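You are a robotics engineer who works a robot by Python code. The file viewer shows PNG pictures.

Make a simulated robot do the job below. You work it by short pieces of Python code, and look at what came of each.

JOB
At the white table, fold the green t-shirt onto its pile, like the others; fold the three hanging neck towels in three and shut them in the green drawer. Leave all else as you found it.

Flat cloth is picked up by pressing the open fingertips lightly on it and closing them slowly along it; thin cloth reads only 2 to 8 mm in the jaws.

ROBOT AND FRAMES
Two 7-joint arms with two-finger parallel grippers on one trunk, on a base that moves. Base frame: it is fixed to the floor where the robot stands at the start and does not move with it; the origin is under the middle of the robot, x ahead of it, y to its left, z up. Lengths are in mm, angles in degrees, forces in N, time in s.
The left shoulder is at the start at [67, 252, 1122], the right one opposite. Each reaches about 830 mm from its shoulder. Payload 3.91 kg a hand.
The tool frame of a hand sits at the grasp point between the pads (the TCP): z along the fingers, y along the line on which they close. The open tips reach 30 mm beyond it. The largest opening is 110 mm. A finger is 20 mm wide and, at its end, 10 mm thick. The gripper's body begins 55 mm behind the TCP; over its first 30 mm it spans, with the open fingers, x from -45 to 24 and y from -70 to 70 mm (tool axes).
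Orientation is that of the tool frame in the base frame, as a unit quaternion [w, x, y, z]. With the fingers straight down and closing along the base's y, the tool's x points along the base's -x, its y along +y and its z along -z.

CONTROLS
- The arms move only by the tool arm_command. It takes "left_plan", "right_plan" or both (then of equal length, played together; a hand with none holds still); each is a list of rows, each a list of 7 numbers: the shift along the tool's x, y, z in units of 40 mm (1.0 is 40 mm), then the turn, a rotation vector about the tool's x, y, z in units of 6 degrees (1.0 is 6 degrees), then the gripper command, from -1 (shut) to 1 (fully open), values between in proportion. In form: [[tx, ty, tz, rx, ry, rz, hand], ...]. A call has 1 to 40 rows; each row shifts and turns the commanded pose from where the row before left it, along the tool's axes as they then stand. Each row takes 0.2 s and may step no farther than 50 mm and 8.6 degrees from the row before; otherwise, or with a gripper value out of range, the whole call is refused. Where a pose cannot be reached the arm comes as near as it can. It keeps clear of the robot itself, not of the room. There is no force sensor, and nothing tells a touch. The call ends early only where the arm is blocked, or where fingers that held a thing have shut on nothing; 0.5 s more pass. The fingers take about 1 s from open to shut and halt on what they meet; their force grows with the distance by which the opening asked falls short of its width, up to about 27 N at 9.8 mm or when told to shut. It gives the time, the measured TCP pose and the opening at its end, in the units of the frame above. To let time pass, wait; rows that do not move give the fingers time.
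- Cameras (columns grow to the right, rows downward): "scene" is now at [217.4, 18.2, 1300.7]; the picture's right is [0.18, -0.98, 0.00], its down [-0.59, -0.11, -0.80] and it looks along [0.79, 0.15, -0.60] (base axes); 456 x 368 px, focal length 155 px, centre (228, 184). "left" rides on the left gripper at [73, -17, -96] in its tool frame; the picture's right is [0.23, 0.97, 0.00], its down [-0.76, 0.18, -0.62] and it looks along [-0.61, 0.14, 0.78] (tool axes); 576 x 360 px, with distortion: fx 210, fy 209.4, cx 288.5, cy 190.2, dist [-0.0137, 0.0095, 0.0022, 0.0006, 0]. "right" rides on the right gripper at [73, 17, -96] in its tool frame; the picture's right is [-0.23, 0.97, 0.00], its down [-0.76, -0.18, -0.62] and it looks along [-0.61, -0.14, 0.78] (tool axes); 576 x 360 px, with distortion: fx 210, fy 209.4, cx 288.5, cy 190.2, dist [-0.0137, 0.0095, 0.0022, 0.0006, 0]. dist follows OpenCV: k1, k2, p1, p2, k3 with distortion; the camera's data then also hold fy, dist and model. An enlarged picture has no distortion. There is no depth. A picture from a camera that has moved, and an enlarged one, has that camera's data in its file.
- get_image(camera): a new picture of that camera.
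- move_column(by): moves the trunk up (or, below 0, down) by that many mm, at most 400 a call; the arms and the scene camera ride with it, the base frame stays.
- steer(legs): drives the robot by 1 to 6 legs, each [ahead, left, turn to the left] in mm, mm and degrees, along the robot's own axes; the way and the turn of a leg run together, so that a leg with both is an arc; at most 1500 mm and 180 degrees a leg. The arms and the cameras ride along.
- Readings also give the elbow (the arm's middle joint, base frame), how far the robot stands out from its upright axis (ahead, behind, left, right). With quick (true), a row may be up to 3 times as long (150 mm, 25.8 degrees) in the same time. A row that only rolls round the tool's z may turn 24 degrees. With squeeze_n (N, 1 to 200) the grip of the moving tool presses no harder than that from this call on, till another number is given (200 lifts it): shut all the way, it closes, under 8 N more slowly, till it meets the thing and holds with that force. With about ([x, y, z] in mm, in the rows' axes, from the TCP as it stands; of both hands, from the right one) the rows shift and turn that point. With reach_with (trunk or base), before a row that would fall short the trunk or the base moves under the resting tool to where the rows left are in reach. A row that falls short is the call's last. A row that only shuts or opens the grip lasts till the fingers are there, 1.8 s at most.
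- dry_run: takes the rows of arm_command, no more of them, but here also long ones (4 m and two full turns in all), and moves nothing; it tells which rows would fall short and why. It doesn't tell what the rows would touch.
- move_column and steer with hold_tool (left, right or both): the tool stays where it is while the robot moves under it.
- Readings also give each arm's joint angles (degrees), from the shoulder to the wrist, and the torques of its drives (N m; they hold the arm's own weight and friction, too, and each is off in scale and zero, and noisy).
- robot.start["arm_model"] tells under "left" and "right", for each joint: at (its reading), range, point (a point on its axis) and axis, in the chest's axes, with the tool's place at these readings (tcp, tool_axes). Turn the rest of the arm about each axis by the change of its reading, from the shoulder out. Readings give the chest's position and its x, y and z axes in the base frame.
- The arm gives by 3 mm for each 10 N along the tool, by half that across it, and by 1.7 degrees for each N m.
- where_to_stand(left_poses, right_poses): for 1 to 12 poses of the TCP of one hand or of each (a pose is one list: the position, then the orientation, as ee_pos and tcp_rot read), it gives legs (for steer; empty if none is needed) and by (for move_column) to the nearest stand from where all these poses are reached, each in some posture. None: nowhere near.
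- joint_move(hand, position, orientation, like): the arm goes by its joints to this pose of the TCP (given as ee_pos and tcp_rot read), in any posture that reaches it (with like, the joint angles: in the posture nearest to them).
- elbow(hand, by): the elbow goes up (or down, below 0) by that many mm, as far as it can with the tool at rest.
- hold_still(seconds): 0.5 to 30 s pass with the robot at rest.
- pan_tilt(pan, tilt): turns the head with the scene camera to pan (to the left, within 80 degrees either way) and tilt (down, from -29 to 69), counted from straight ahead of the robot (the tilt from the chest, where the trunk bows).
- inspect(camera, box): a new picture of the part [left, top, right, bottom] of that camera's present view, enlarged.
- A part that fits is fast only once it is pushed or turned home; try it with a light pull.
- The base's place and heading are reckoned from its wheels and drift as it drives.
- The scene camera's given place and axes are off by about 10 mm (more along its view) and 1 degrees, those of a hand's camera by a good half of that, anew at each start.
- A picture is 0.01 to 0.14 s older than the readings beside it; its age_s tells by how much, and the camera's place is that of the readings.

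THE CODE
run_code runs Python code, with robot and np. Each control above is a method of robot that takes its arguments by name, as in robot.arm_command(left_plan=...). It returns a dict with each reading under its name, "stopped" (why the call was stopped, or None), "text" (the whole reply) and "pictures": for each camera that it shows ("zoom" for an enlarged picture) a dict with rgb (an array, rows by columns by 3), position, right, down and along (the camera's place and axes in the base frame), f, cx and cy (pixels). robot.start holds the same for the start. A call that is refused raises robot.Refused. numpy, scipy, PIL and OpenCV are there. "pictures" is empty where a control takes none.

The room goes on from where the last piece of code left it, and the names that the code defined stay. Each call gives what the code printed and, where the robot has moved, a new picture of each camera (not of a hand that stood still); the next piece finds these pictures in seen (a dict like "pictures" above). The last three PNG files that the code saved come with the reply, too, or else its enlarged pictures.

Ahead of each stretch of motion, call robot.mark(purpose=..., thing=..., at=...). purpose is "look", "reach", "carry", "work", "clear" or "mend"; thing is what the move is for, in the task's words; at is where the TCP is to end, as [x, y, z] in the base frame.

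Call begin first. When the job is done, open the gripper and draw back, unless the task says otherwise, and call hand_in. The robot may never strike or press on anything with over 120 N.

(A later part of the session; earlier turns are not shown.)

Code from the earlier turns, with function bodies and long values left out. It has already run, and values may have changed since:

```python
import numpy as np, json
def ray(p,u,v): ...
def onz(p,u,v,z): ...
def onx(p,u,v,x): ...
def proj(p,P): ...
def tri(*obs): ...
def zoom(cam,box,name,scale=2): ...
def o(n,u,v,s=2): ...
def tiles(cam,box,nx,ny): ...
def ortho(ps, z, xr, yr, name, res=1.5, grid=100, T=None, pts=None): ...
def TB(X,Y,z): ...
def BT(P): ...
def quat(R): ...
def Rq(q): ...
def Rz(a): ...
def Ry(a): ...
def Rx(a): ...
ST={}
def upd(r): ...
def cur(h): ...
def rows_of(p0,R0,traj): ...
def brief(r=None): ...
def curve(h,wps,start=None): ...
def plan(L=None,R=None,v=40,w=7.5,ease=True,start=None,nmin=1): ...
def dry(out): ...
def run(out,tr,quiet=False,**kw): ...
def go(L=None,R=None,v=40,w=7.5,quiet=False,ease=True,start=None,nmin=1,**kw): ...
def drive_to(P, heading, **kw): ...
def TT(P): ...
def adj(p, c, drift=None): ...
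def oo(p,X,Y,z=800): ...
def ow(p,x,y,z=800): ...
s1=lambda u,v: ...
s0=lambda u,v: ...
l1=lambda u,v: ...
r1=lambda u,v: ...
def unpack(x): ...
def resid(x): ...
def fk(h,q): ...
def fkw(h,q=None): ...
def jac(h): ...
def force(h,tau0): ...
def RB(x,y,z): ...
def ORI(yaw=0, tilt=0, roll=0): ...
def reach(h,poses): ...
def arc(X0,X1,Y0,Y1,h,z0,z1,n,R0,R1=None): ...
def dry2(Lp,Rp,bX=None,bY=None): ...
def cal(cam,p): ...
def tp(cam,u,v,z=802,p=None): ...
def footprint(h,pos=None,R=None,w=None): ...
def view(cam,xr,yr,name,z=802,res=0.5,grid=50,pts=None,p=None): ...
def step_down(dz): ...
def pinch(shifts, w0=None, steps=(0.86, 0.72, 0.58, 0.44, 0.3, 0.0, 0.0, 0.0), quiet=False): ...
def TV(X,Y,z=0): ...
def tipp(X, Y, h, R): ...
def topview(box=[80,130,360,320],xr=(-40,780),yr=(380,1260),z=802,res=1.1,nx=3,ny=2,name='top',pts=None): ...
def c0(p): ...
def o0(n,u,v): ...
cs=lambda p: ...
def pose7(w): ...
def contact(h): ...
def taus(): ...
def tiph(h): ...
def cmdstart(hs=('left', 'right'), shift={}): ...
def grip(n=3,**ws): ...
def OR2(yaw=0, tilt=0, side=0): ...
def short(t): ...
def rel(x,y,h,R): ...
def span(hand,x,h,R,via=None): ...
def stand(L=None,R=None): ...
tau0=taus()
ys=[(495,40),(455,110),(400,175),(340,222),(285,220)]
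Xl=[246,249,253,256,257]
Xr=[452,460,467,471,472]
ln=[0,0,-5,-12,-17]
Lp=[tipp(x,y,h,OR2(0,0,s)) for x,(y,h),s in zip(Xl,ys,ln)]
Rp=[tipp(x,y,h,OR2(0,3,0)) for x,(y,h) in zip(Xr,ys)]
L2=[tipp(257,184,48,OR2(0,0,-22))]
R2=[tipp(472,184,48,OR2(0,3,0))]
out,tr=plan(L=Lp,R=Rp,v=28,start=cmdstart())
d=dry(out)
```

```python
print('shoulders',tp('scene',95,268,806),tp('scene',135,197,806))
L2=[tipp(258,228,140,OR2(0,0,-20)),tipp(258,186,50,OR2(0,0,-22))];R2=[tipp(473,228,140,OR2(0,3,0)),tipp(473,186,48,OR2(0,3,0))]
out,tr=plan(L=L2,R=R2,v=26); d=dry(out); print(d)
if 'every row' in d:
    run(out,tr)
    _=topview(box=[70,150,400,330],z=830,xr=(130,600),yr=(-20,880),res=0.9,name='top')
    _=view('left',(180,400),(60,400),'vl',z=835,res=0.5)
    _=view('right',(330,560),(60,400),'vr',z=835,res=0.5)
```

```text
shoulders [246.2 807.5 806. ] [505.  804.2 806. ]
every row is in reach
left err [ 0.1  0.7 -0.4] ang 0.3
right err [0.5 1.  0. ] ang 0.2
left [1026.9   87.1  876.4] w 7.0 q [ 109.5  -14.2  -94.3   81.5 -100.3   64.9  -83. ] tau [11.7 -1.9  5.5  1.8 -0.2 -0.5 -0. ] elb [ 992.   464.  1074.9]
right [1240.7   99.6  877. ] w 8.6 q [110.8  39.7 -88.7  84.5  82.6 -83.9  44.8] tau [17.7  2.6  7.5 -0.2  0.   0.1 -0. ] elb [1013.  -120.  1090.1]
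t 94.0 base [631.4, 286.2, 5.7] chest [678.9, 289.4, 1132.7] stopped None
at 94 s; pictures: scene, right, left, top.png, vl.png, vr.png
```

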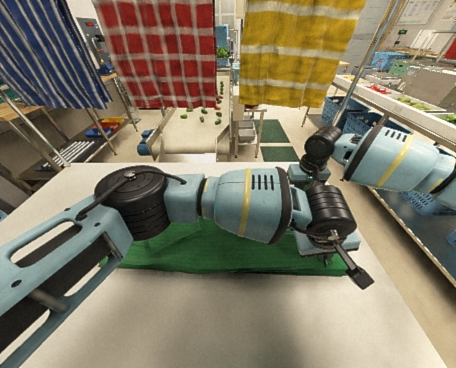

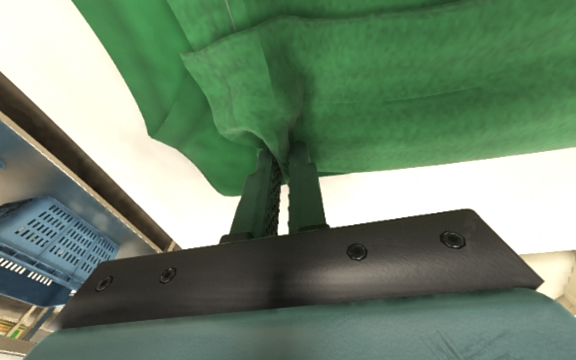

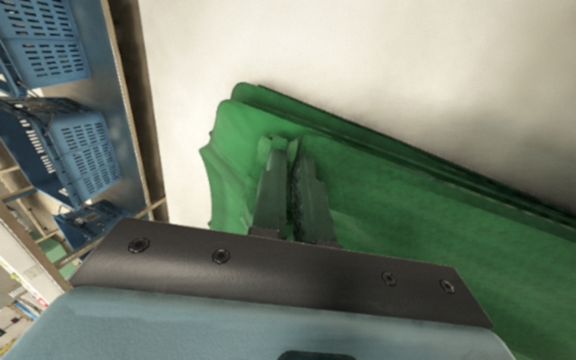

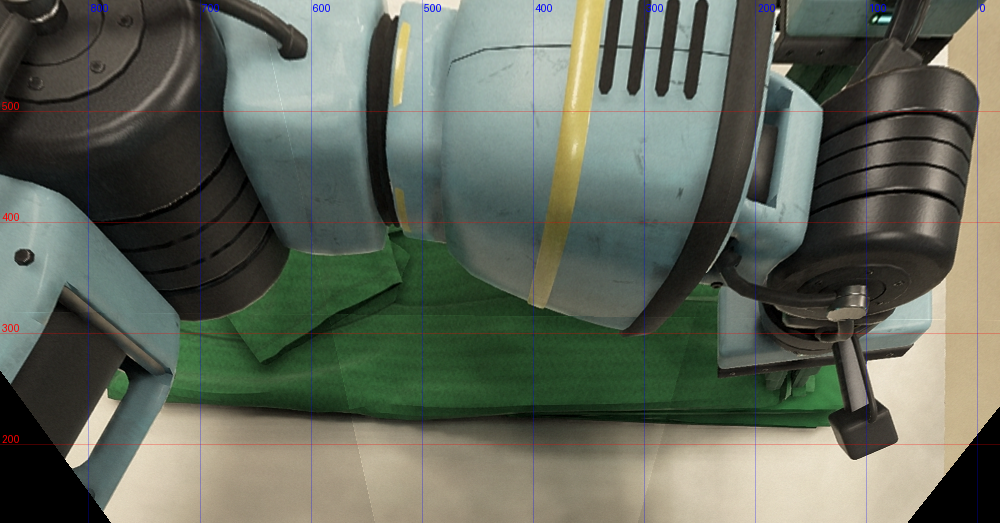

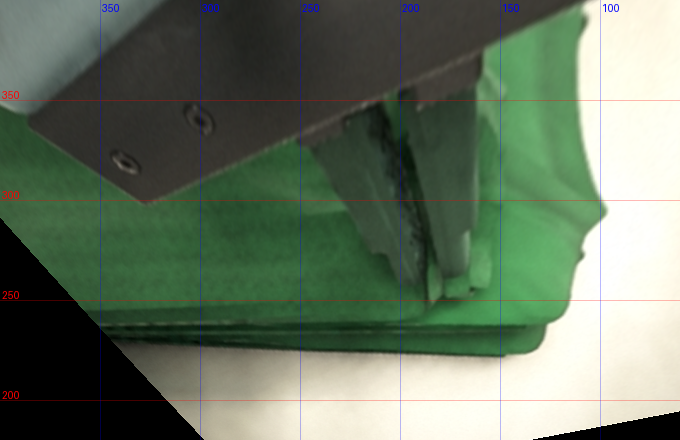

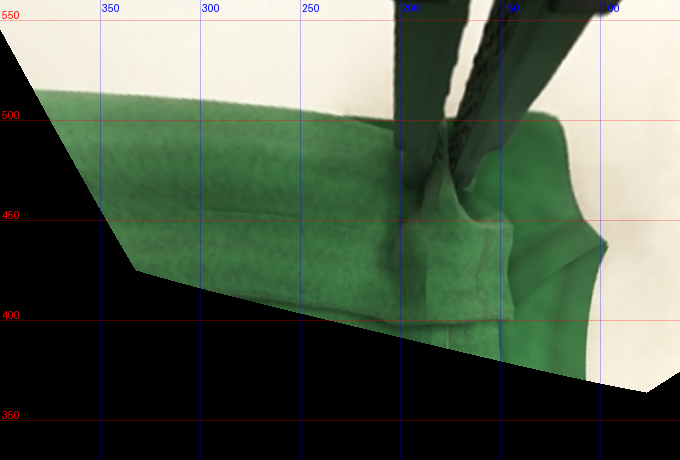

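```python
robot.mark(purpose='clear',thing='green t-shirt',at=list(map(float,TB(260,480,950))))
go(L=[tipp(258,166,52,OR2(0,0,-20))+(46,)],R=[tipp(473,166,43,OR2(0,3,0))+(46,)],v=6,ease=False,quiet=True)
Lp=[tipp(258,172,90,OR2(0,0,-18))+(50,),tipp(260,330,125,OR2(0,0,-8)),tipp(262,600,110,OR2(0,0,0))]
Rp=[tipp(473,166,85,OR2(0,3,0))+(50,),tipp(476,260,120,OR2(0,3,0)),tipp(482,400,125,OR2(0,3,0))]
out,tr=plan(L=Lp,R=Rp,v=38); d=dry(out); print(d)
if 'every row' in d:
    run(out,tr)
    _=topview(box=[70,150,400,330],z=835,xr=(130,600),yr=(-20,880),res=0.9,name='top')
```

```text
left hand would fall short: row 1, 2 (row 1: the arm would meet the robot's body; short by 21.0 mm and 1.0 degrees; another posture of the arm reaches the last pose; with reach_with the robot looks for a place from which the rows are in reach)
at 96 s; pictures: scene, right, left
```

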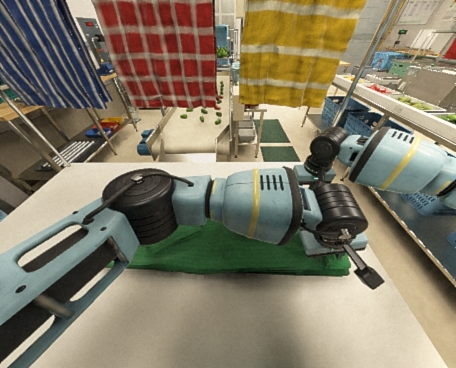

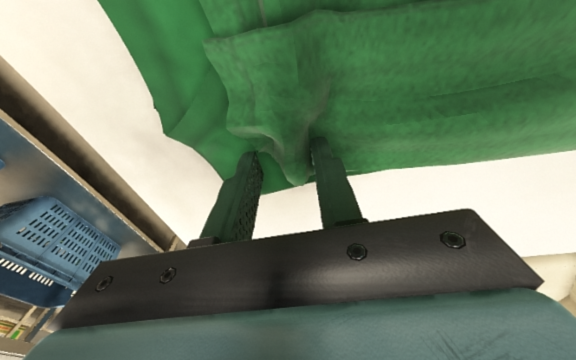

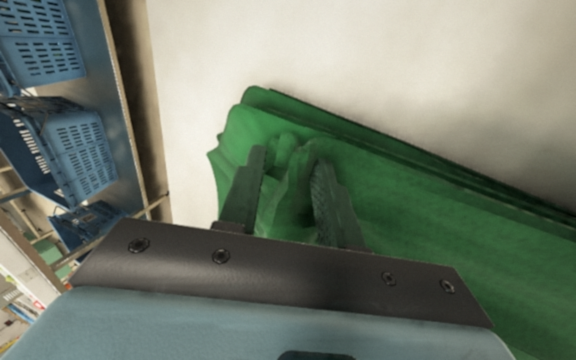

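```python
zoom('left',[170,80,410,230],'gl',1);zoom('right',[150,20,410,230],'gr',1)
for h in('left','right'): print(h,tiph(h))
for s in(-25,-32,-38):
  for y in(135,120,105):
    Lb=[tipp(260,y,46+23*np.sin(np.radians(-s)),OR2(0,0,s)),tipp(260,y+30,110,OR2(0,0,s))]; Rb=[tipp(473,y,45,OR2(0,3,0)),tipp(473,y,100,OR2(0,3,0))]
    print(s,y,short(dry2(Lb,Rb)))
```

```text
left [258.5 176.2  50.9]
right [473.8 171.6  44.2]
-25 135 left hand would fall short: row 1, 2 (row 1: the arm would meet the robot's body; short by 39.0 mm and 4.0 degrees; another posture of the arm reaches the last pose; with
-25 120 left hand would fall short: row 1, 2 (row 1: the arm would meet the robot's body; short by 54.0 mm and 4.0 degrees; no clear posture reaches the last pose from here; it d
-25 105 left hand would fall short: row 1, 2 (row 1: the arm would meet the robot's body; short by 69.0 mm and 4.0 degrees; no clear posture reaches the last pose from here; it d
-32 135 OK
-32 120 left hand would fall short: row 1, 2 (row 1: the arm would meet the robot's body; short by 50.0 mm and 11.0 degrees; another posture of the arm reaches the last pose; wit
-32 105 left hand would fall short: row 1, 2 (row 1: the arm would meet the robot's body; short by 66.0 mm and 12.0 degrees; the last pose is in reach with the trunk moved by 50.
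-38 135 OK
-38 120 OK
-38 105 left hand would fall short: row 1 (row 1: the arm would meet the robot's body; short by 49.0 mm and 13.0 degrees; another posture of the arm reaches the last pose; with r
at 96 s; pictures: scene, gl.png, gr.png
```

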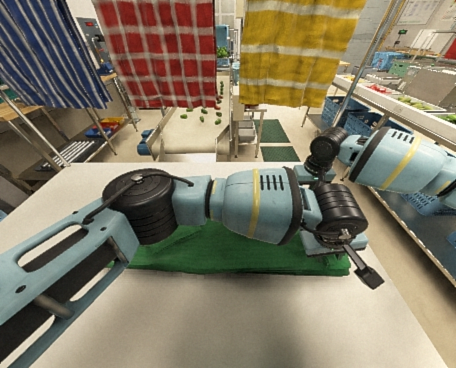

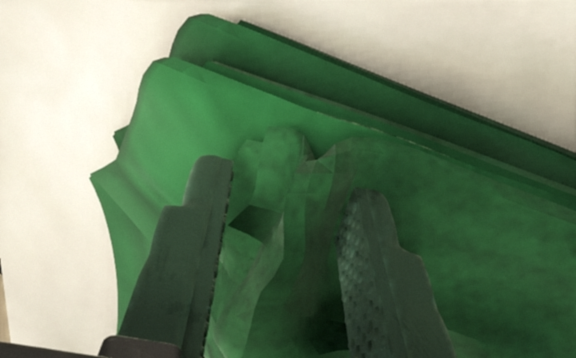

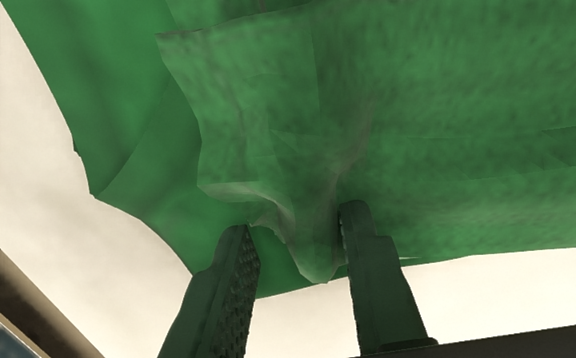

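```python
robot.mark(purpose='work',thing='green t-shirt: smooth the hem',at=list(map(float,TB(260,122,885))))
hl=lambda s,low: low+33*np.sin(np.radians(-s))
Lb=[tipp(260,160,hl(-30,43),OR2(0,0,-30)),tipp(260,122,hl(-39,42),OR2(0,0,-39)),tipp(260,135,105,OR2(0,0,-38))]
Rb=[tipp(473,150,45,OR2(0,3,0)),tipp(473,108,44,OR2(0,3,0)),tipp(474,112,90,OR2(0,3,0))]
out,tr=plan(L=Lb,R=Rb,v=16,w=5); d=dry(out); print(d)
if 'every row' in d:
    run(out,tr,quiet=True)
    robot.mark(purpose='reach',thing='green t-shirt (shoulders)',at=list(map(float,TB(262,770,840))))
    Lp=[tipp(260,330,130,OR2(0,0,-15))+(50,),tipp(262,600,115,OR2(0,0,0))]
    Rp=[tipp(478,260,125,OR2(0,3,0))+(50,),tipp(486,440,130,OR2(0,3,0))]
    out,tr=plan(L=Lp,R=Rp,v=40); d=dry(out); print(d)
    if 'every row' in d:
        run(out,tr)
        _=topview(box=[70,150,400,330],z=835,xr=(130,600),yr=(-20,880),res=0.9,name='top')
        zoom('scene',[270,185,370,285],'b')
```

```text
every row is in reach
every row is in reach
left err [-2.  -0.6  0.7] ang 0.3
right err [-1.  -0.3 -0.1] ang 0.2
left [984.6 486.5 944.7] w 49.1 q [120.6  45.7 -91.1 131.5 -88.2  89.3 -93.6] tau [10.5 -0.7  5.  -0.2 -0.1  0.1  0. ] elb [ 899.9  784.1 1137.1]
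right [1224.2  352.2  958.9] w 48.9 q [118.3   2.7 -86.1  60.7  86.1 -92.   57.5] tau [20.8  1.6  7.1  0.2  0.2  0.1 -0.1] elb [1052.9   89.  1129.8]
t 101.1 base [631.4, 286.2, 5.7] chest [678.7, 289.2, 1134.6] stopped None
at 101 s; pictures: scene, right, left, top.png, b.png
```

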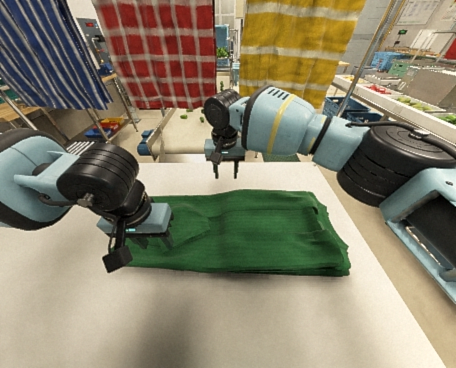

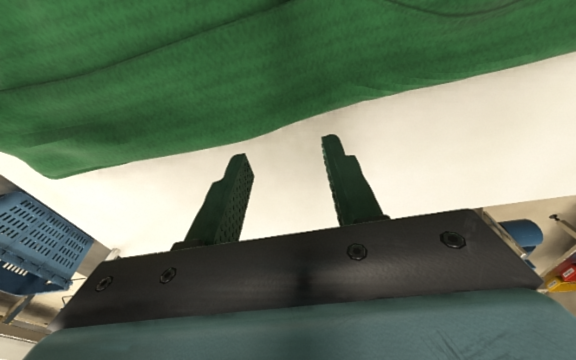

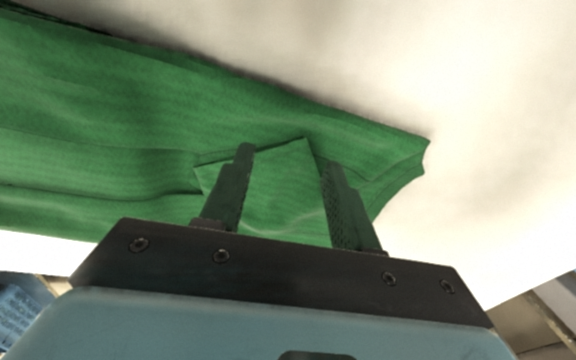

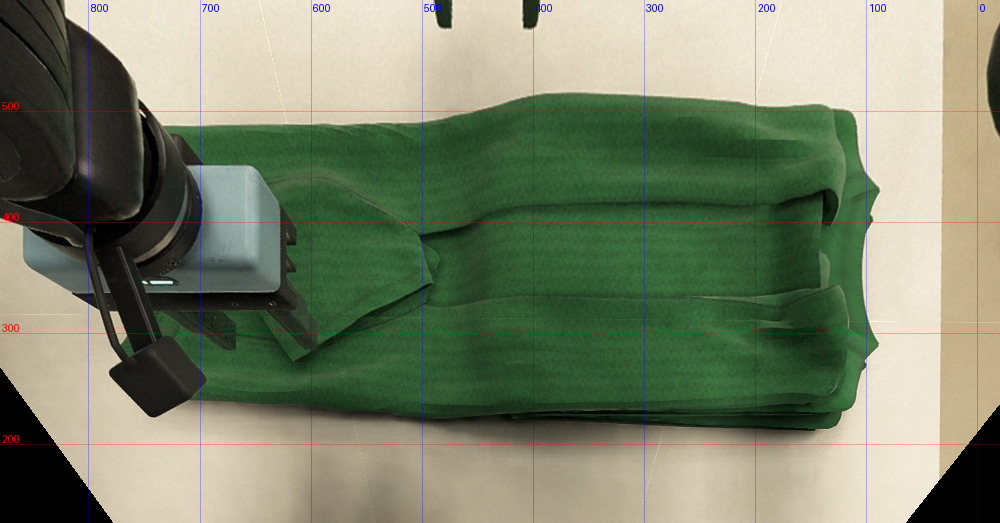

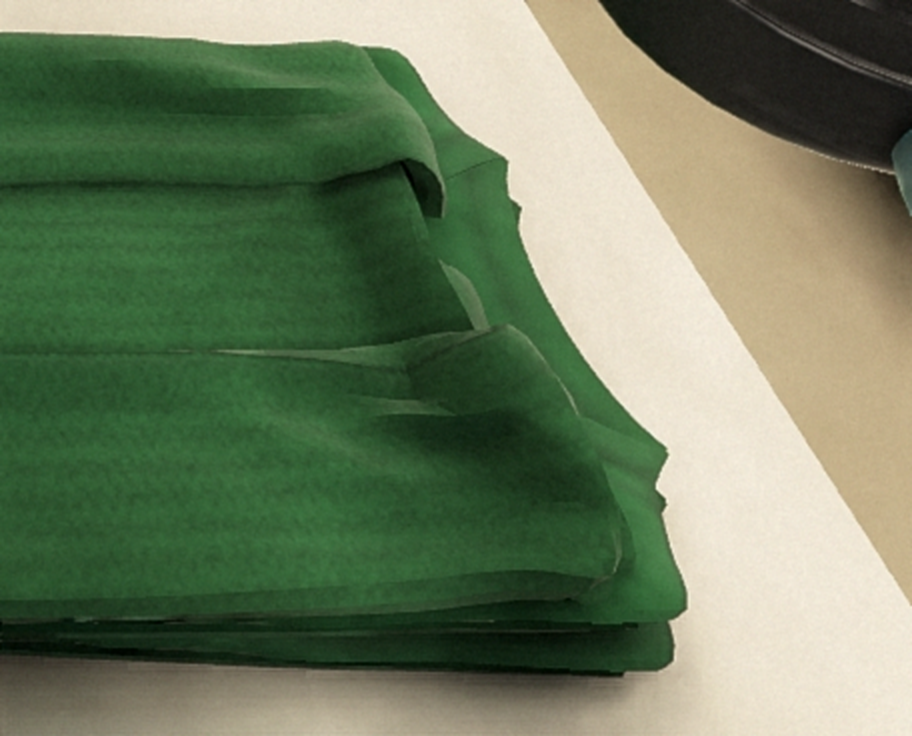

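```python
drive_to(TB(-112,690,0),6.3); print(BT(ST['robot x, y, heading'][:2]),ST['robot x, y, heading'])
_=topview(box=[150,160,456,330],z=807,xr=(130,600),yr=(-20,880),res=0.9,name='top')
_=view('left',(180,400),(640,900),'vl',z=807,res=0.5)
_=view('right',(360,560),(640,900),'vr',z=807,res=0.5)
```

```text
leg [ -0.2 250.7] 0.5999999999999996 -> [600.1, 536.2, 6.2] None
[-116.8  691.2] [600.1, 536.2, 6.2]
at 104 s; pictures: scene, right, left, top.png, vl.png, vr.png
```

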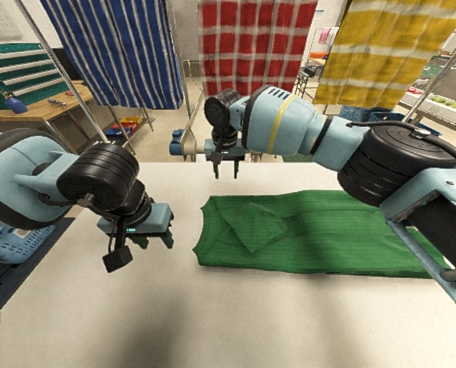

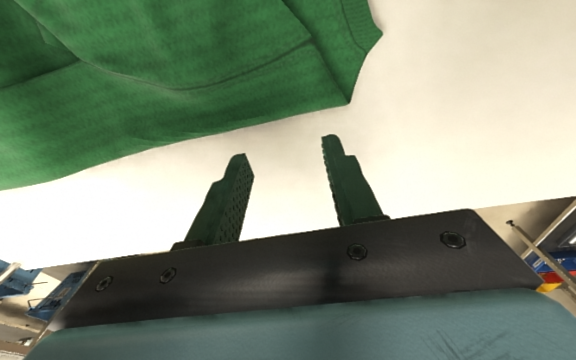

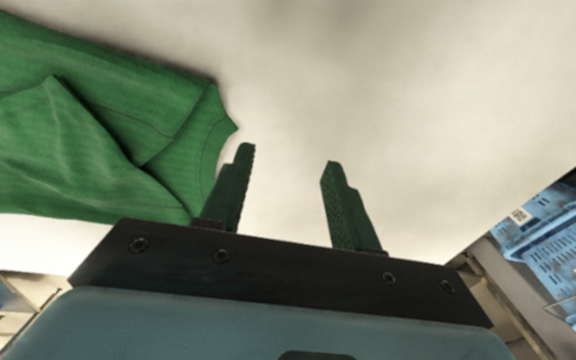

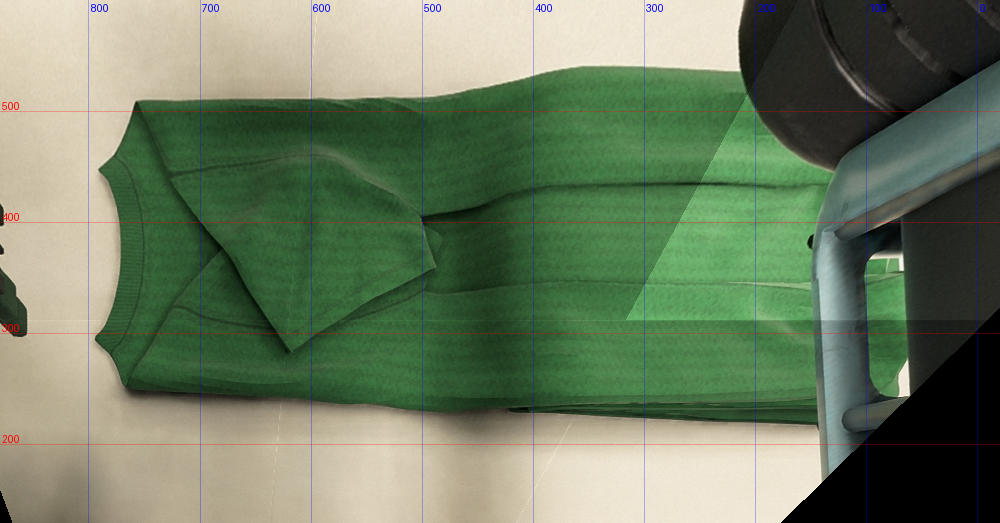

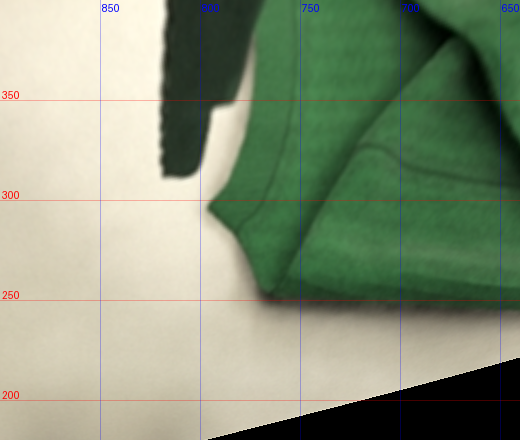

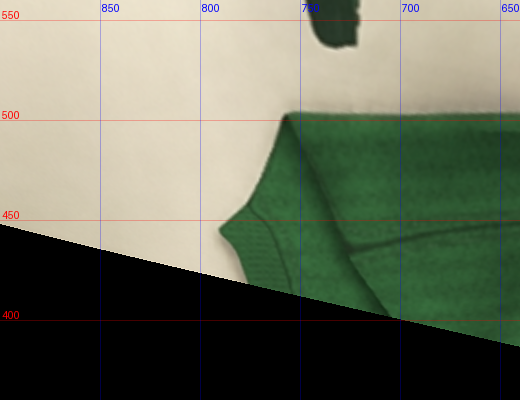

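```python
Lp=[tipp(264,745,55,OR2(0,0))+(42,),tipp(265,731,24,OR2(0,0))+(41,)]
Rp=[tipp(486,716,58,OR2(0,5))+(42,),tipp(487,721,24,OR2(0,5))+(41,)]
print(short(dry2(Lp+[tipp(265,765,8,OR2())],Rp+[tipp(487,758,8,OR2(0,5))])))
out,tr=plan(L=Lp,R=Rp,v=36); d=dry(out); print(d)
if 'every row' in d:
    run(out,tr,quiet=True)
    tau0=taus()
    go(L=[tipp(265,731,5,OR2(0,0))],R=[tipp(487,721,5,OR2(0,5))],v=9,quiet=True)
    for h in('left','right'): print(h,tiph(h),force(h,tau0[h]))
    robot.mark(purpose='work',thing='green t-shirt: fold the collar half over onto the pile',at=list(map(float,TB(260,160,885))))
    pinch({'left':TV(0,15,0),'right':TV(0,15,0)},steps=(0.84,0.68,0.52,0.36,0.,0.,0.))
    zoom('left',[170,80,410,230],'gl',1);zoom('right',[170,80,410,230],'gr',1)
```

```text
OK
every row is in reach
left [264.7 730.4   7.1] [0.1 0.1 1.1]
right [487.1 720.5   7.2] [ 0.3 -0.8  5.2]
left [973.2 631.4 835.9] w 7.0 q [ 109.6   24.4  -99.9  118.1 -102.6   82.1  -85.3] tau [10.9 -0.1  4.3  1.6 -0.   0.2 -0. ] elb [ 938.9  933.9 1074.8]
right [1192.9  645.2  836.4] w 8.1 q [107.6  -5.6 -91.8  50.6  78.1 -80.4  58. ] tau [17.1 -0.8  5.  -0.4  0.4  0.5  0. ] elb [1012.1  386.2 1067. ]
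t 108.4 base [600.1, 536.5, 6.2] chest [651.9, 536.8, 1134.8] stopped None
at 109 s; pictures: scene, right, left, gl.png, gr.png
```

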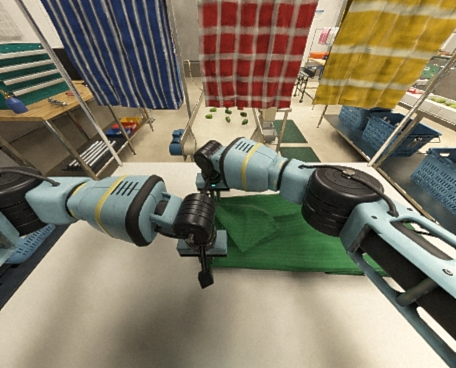

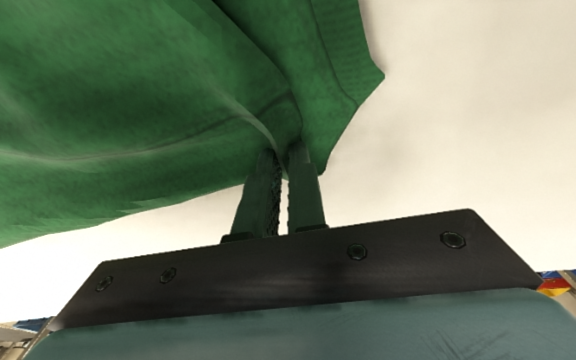

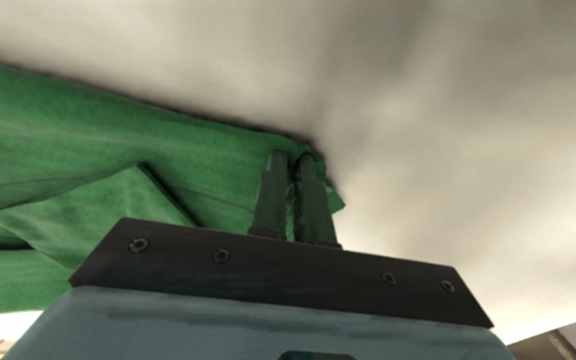

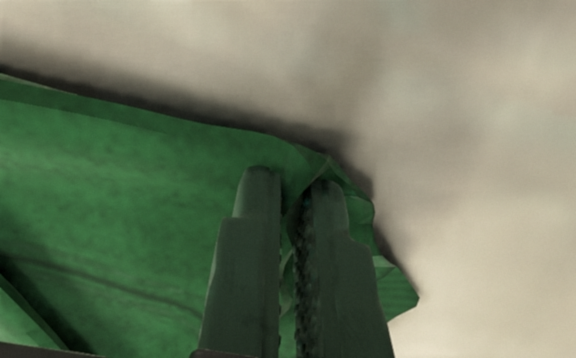

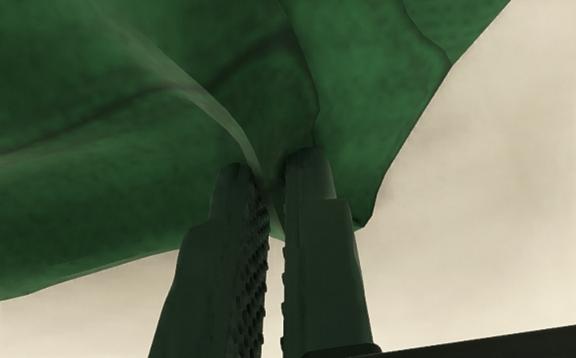

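```python
Lp=[tipp(265,735,35,OR2(0,0)),tipp(263,688,120,OR2(0,0)),tipp(260,630,190,OR2(0,0))]
Rp=[tipp(487,727,35,OR2(0,5)),tipp(487,684,120,OR2(0,5)),tipp(486,626,190,OR2(0,5))]
out,tr=plan(L=Lp,R=Rp,v=28,start=cmdstart()); d=dry(out); print(d)
if 'every row' in d:
    run(out,tr)
    zoom('scene',[200,150,456,330],'a')
```

```text
every row is in reach
left err [0.4 0.5 1.2] ang 0.2
right err [ 0.9  0.1 -0.6] ang 0.5
left [ 981.7  517.2 1020.2] w 3.8 q [125.7   4.7 -83.1 103.5 -80.4  95.5 -80.2] tau [11.8  0.8  5.6 -0.2 -0.1 -0.1 -0.1] elb [ 970.9  823.1 1175.9]
right [1204.7  537.4 1018.3] w 4.3 q [122.8  13.8 -83.4  71.3  88.  -96.2  57. ] tau [20.8  1.6  7.  -1.1  0.   0.1  0.1] elb [1030.   274.8 1159. ]
t 111.1 base [600.1, 536.6, 6.2] chest [652.3, 537.2, 1135.6] stopped None
at 111 s; pictures: scene, right, left, a.png
```

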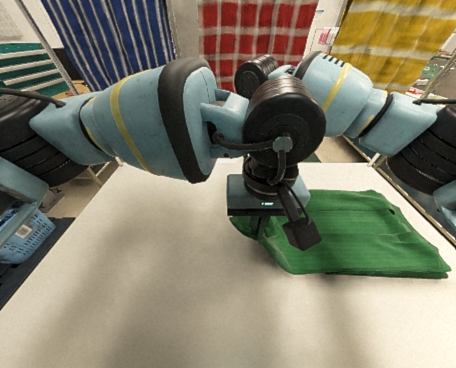

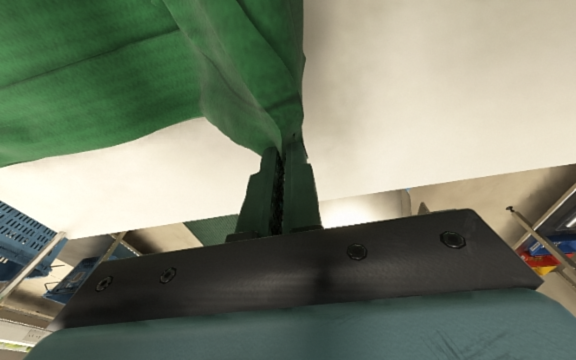

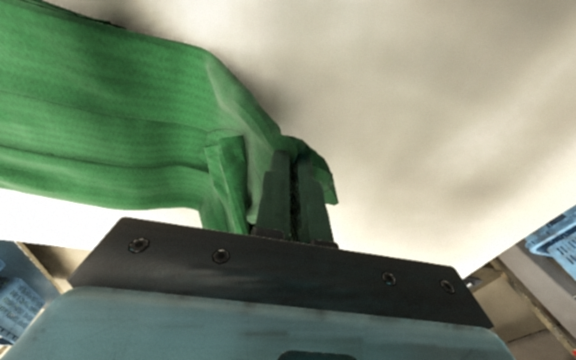

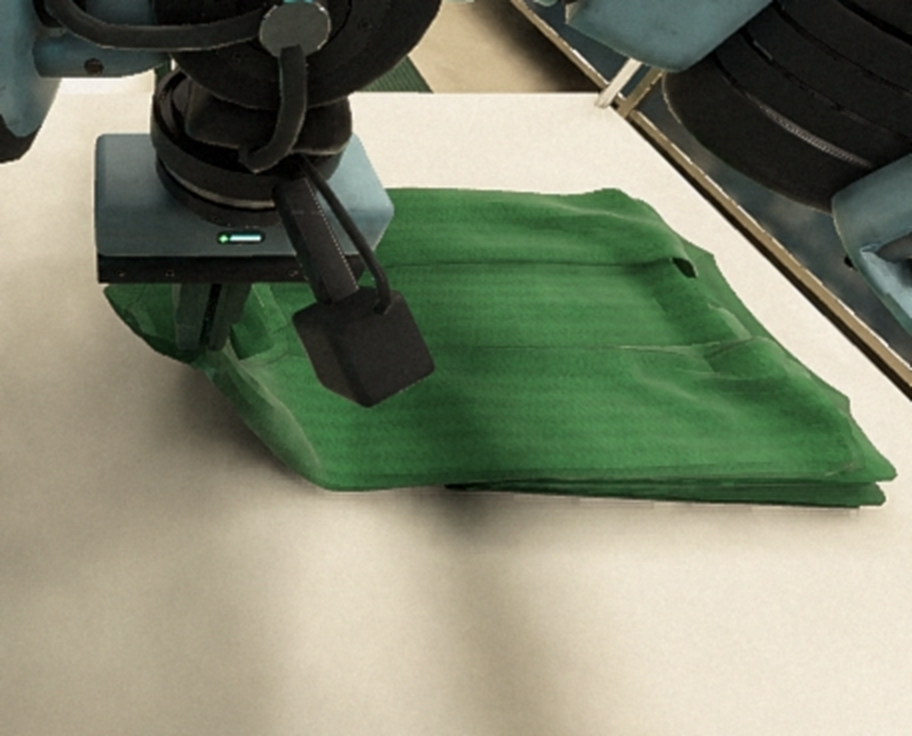

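```python
zoom('left',[130,20,400,240],'gl');zoom('right',[130,0,400,220],'gr')
_=topview(box=[260,170,456,300],z=838,xr=(130,600),yr=(40,600),res=0.7,name='top')
```

```text
at 112 s; pictures: gl.png, gr.png, top.png
```

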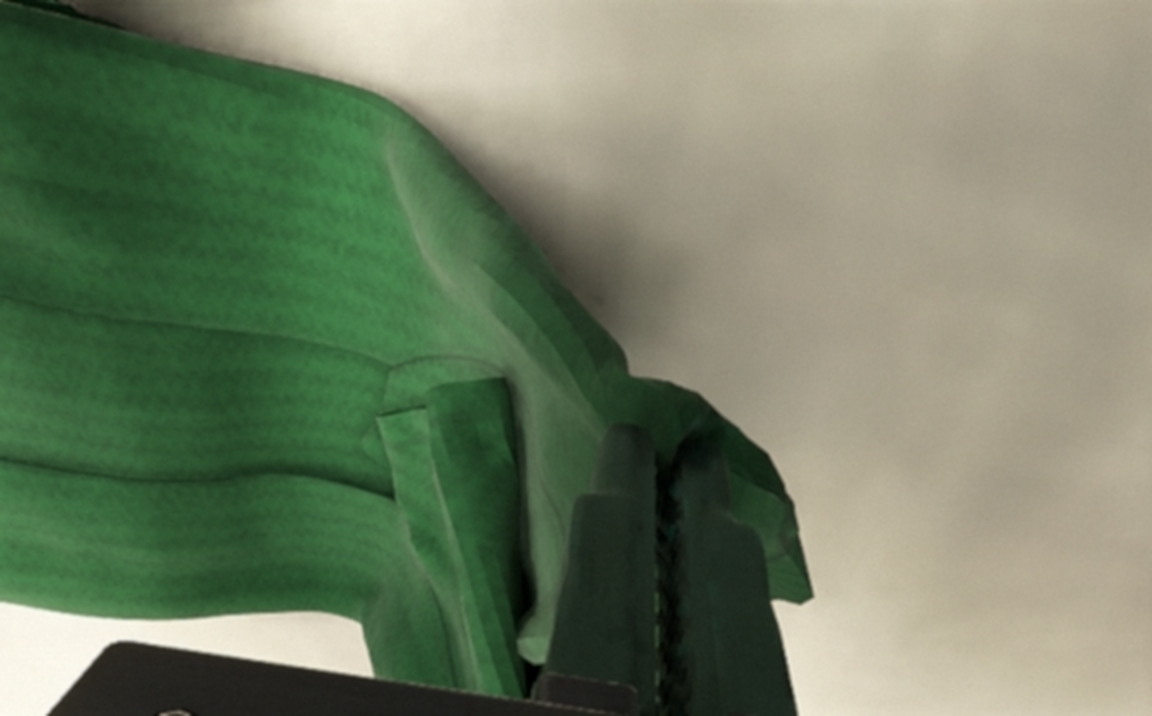

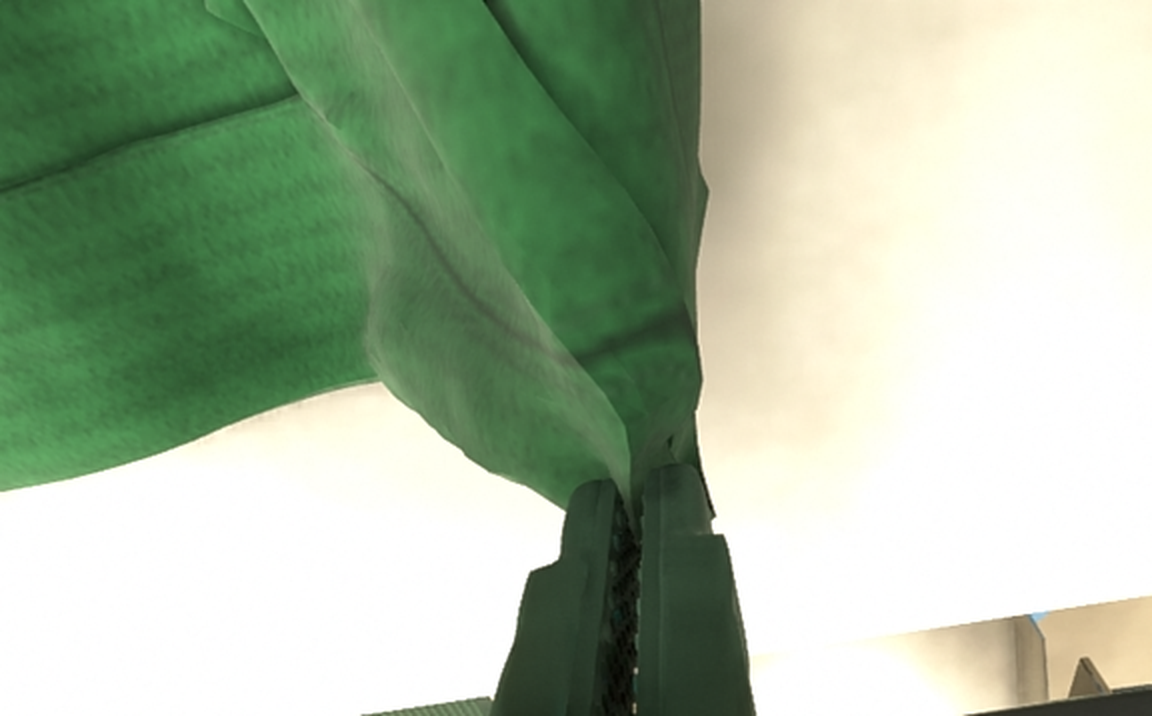

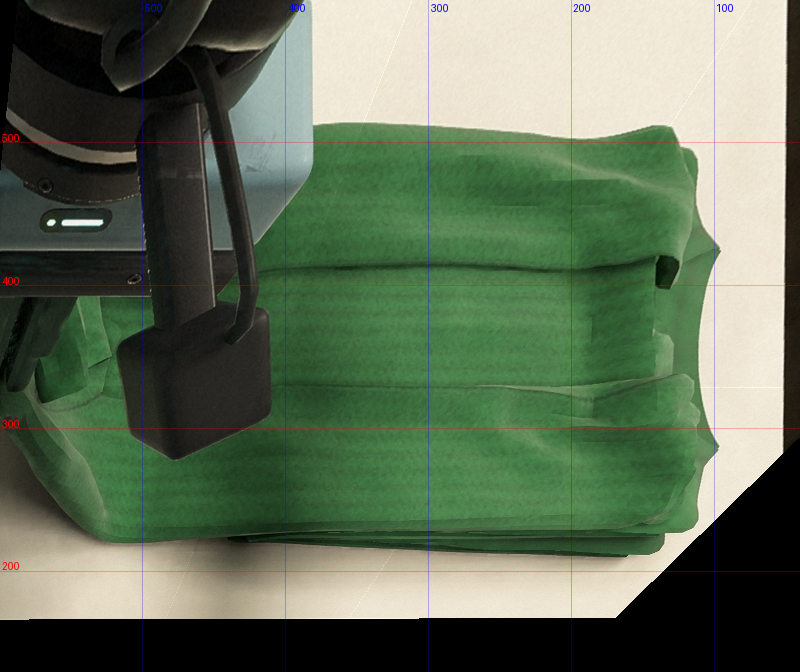

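```python
a=o('gl',388,368); print('near armpit',[tp('left',a[1],a[2],z,p=a[0]) for z in(810,820)])
robot.mark(purpose='mend',thing='green t-shirt: unroll the hem edge',at=list(map(float,TB(260,690,1000))))
Lp=[tipp(260,692,170,OR2(0,0))]; Rp=[tipp(486,686,170,OR2(0,5))]
out,tr=plan(L=Lp,R=Rp,v=14); d=dry(out); print(d)
if 'every row' in d:
    run(out,tr)
    _=topview(box=[240,170,456,300],z=838,xr=(130,600),yr=(40,600),res=0.7,name='top')
    zoom('left',[130,20,400,240],'gl')
```

```text
near armpit [array([345.8, 519.4, 810. ]), array([340.7, 522.4, 820. ])]
every row is in reach
left err [ 0.3  0.1 -0.5] ang 0.1
right err [0.  0.7 1.1] ang 0.2
left [974.8 578.5 998.5] w 3.8 q [124.   15.6 -84.7 114.2 -81.7  93.8 -80.8] tau [11.7  0.3  5.3 -0.4 -0.1 -0.1 -0.1] elb [ 960.   885.9 1163.8]
right [1197.2  597.6 1000. ] w 4.3 q [121.3   4.2 -83.6  63.3  86.  -95.   58.9] tau [19.6  1.9  6.8 -0.9  0.1  0.3 -0.1] elb [1027.9  331.1 1149.1]
t 113.3 base [600.1, 536.5, 6.2] chest [652.6, 537.1, 1134.8] stopped None
at 114 s; pictures: scene, right, left, top.png, gl.png
```

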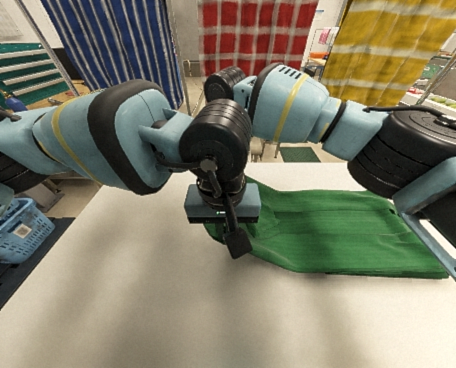

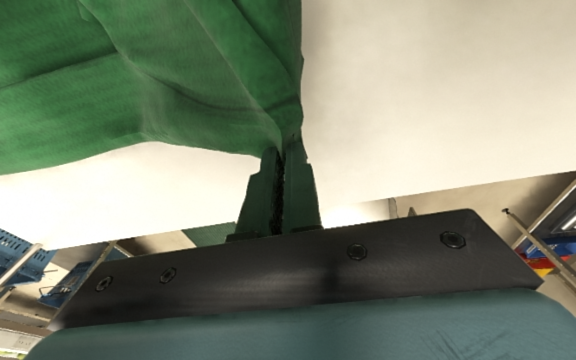

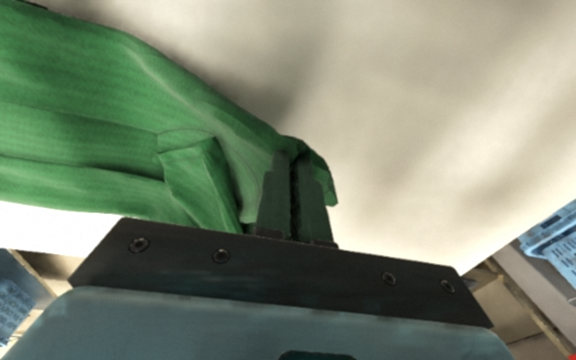

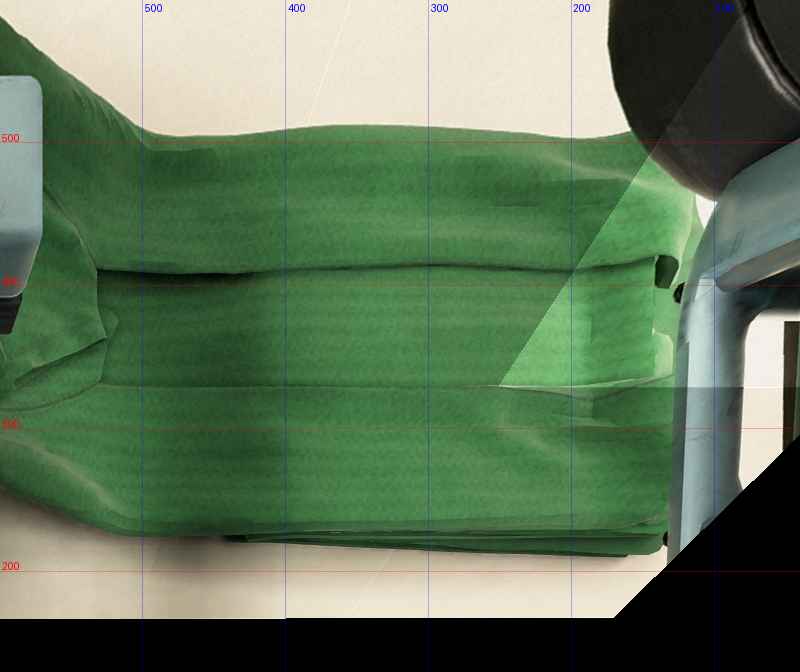

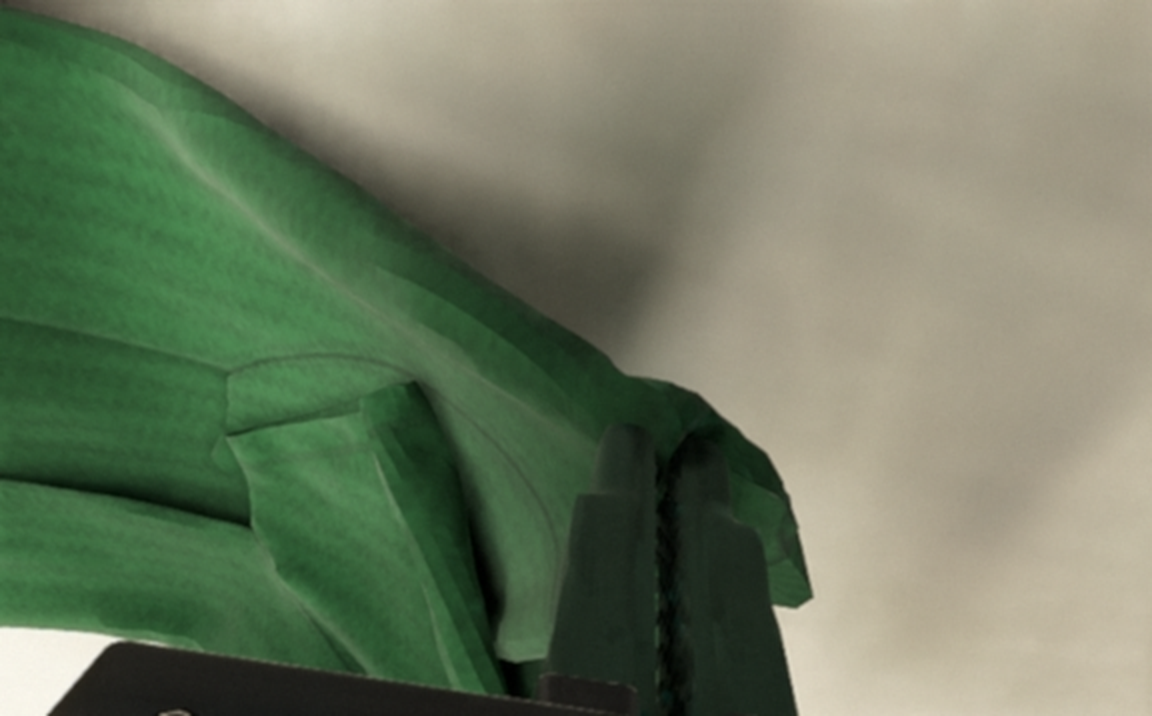

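```python
robot.mark(purpose='work',thing='green t-shirt: fold the collar half over onto the pile',at=list(map(float,TB(256,170,893))))
go(L=[tipp(258,628,192,OR2(0,0))],R=[tipp(486,626,192,OR2(0,5))],v=28,quiet=True)
drive_to(TB(-117,375,0),6.2); print(BT(ST['robot x, y, heading'][:2]),ST['robot x, y, heading'])
for h in('left','right'): print(h,tiph(h),ST[h+'_gripper_width'])
zoom('left',[130,0,576,280],'gl');zoom('right',[130,0,576,280],'gr');zoom('scene',[130,170,380,330],'a')
```

```text
leg [   0.3 -316.5] 0.0 -> [641.7, 222.5, 6.1] None
[-109.8  374.8] [641.7, 222.5, 6.1]
left [260.1 312.3 192.1] 3.8
right [488.1 310.2 191.5] 4.3
at 119 s; pictures: scene, right, left, gl.png, gr.png, a.png
```

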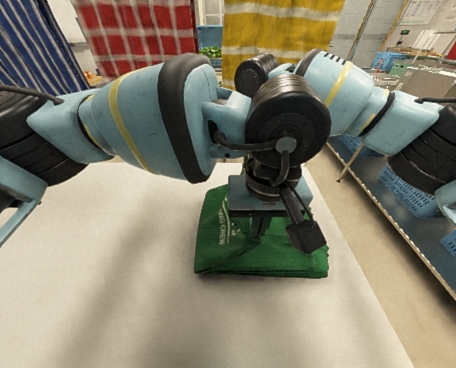

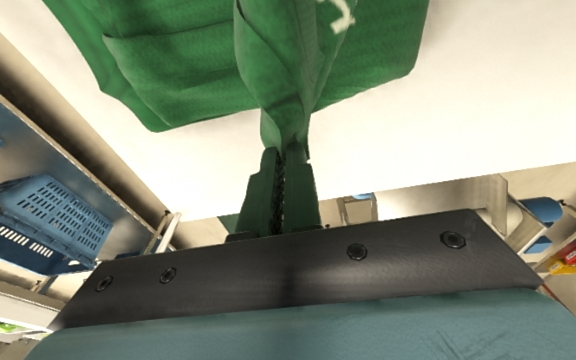

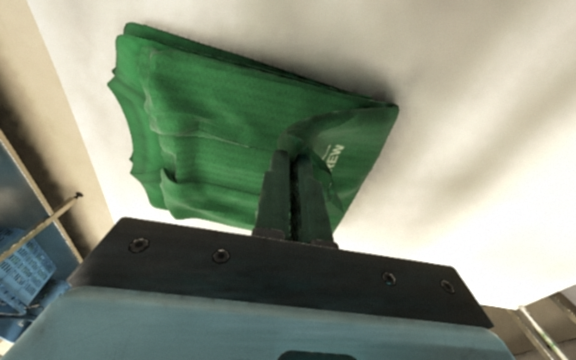

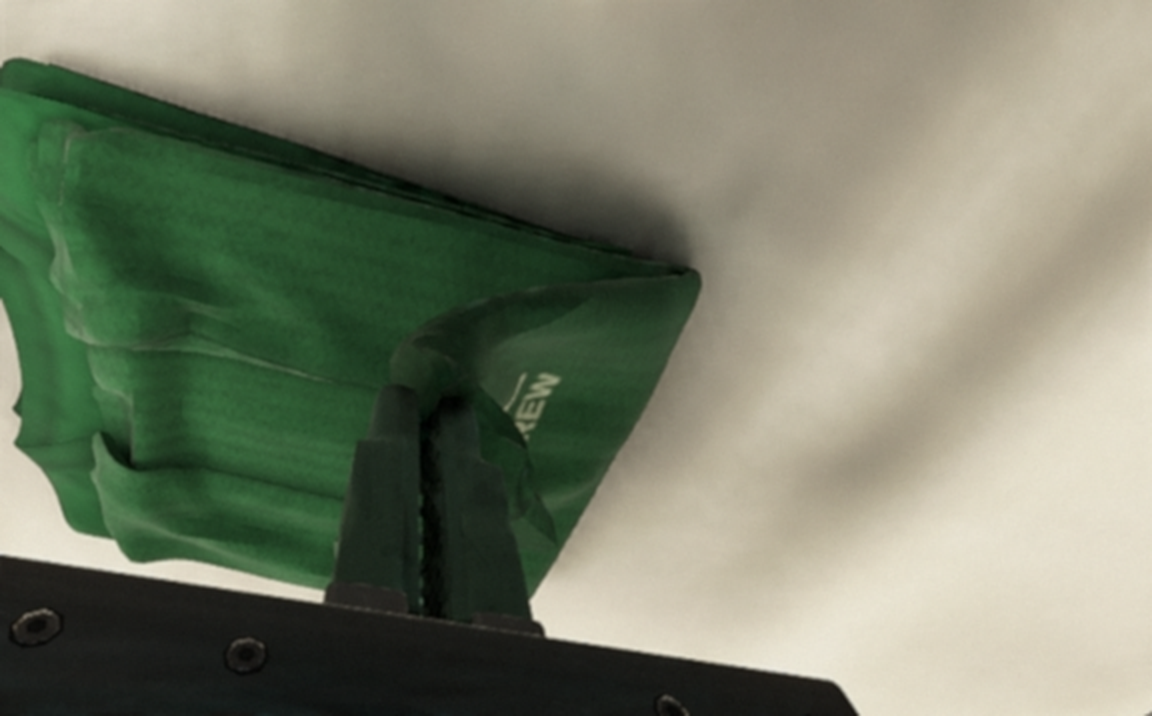

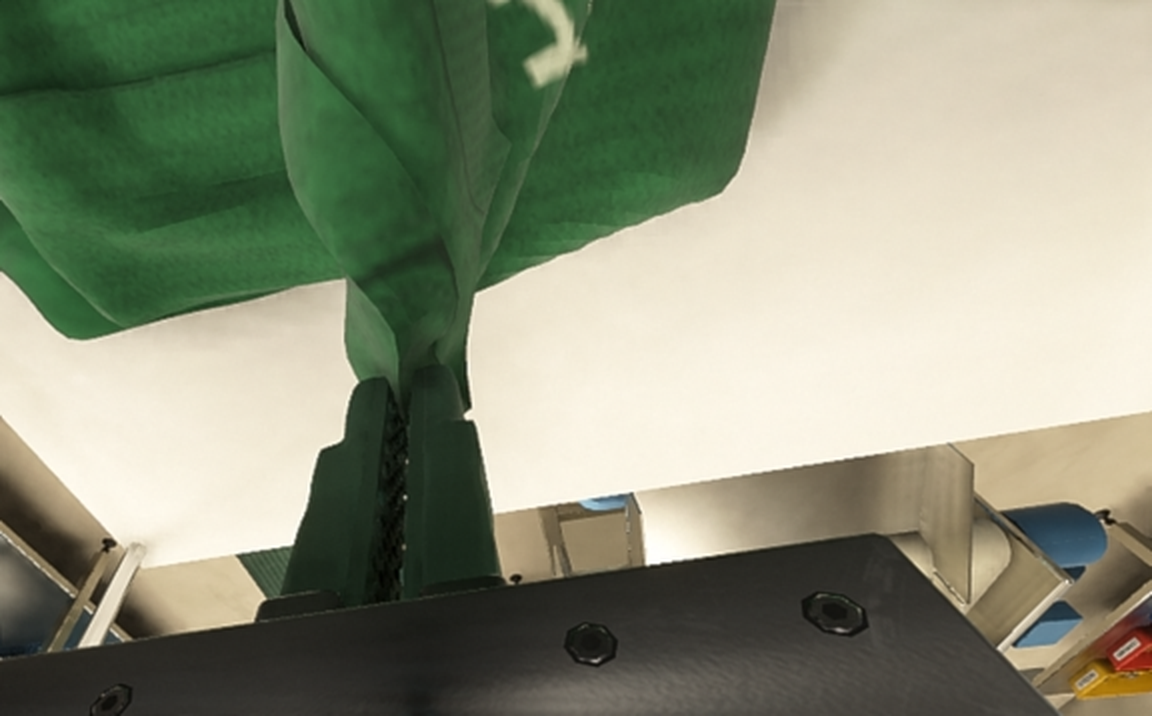

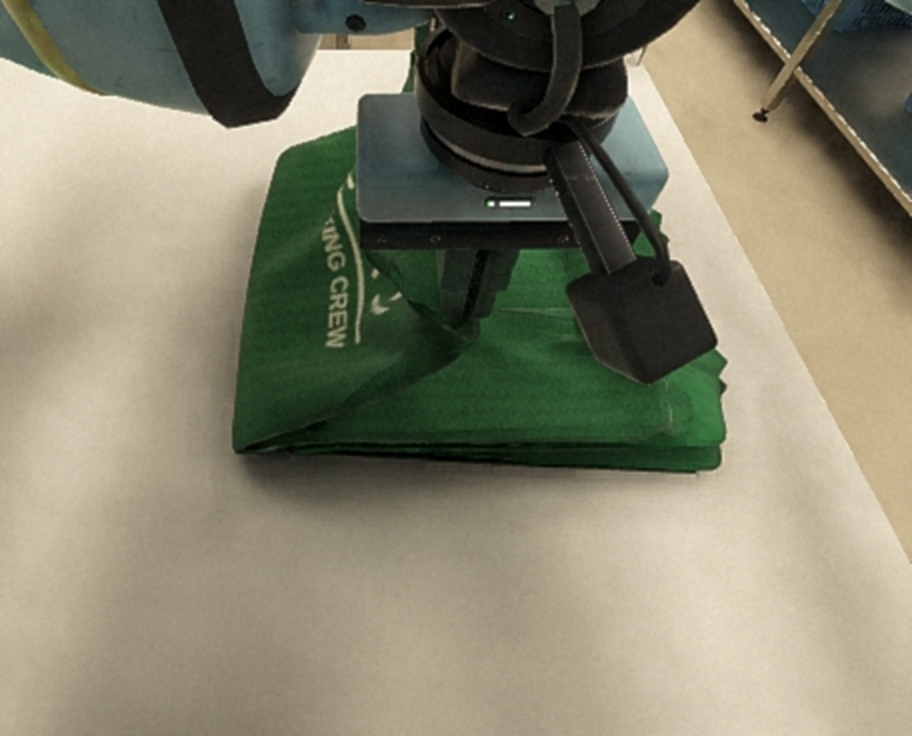

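```python
_=topview(box=[170,170,350,300],z=830,xr=(130,600),yr=(40,600),res=0.7,name='top',nx=2,ny=2)
_=view('left',(150,560),(40,560),'vl',z=830,res=0.7)
_=view('right',(300,600),(40,560),'vr',z=835,res=0.7)
```

```text
at 119 s; pictures: top.png, vl.png, vr.png
```

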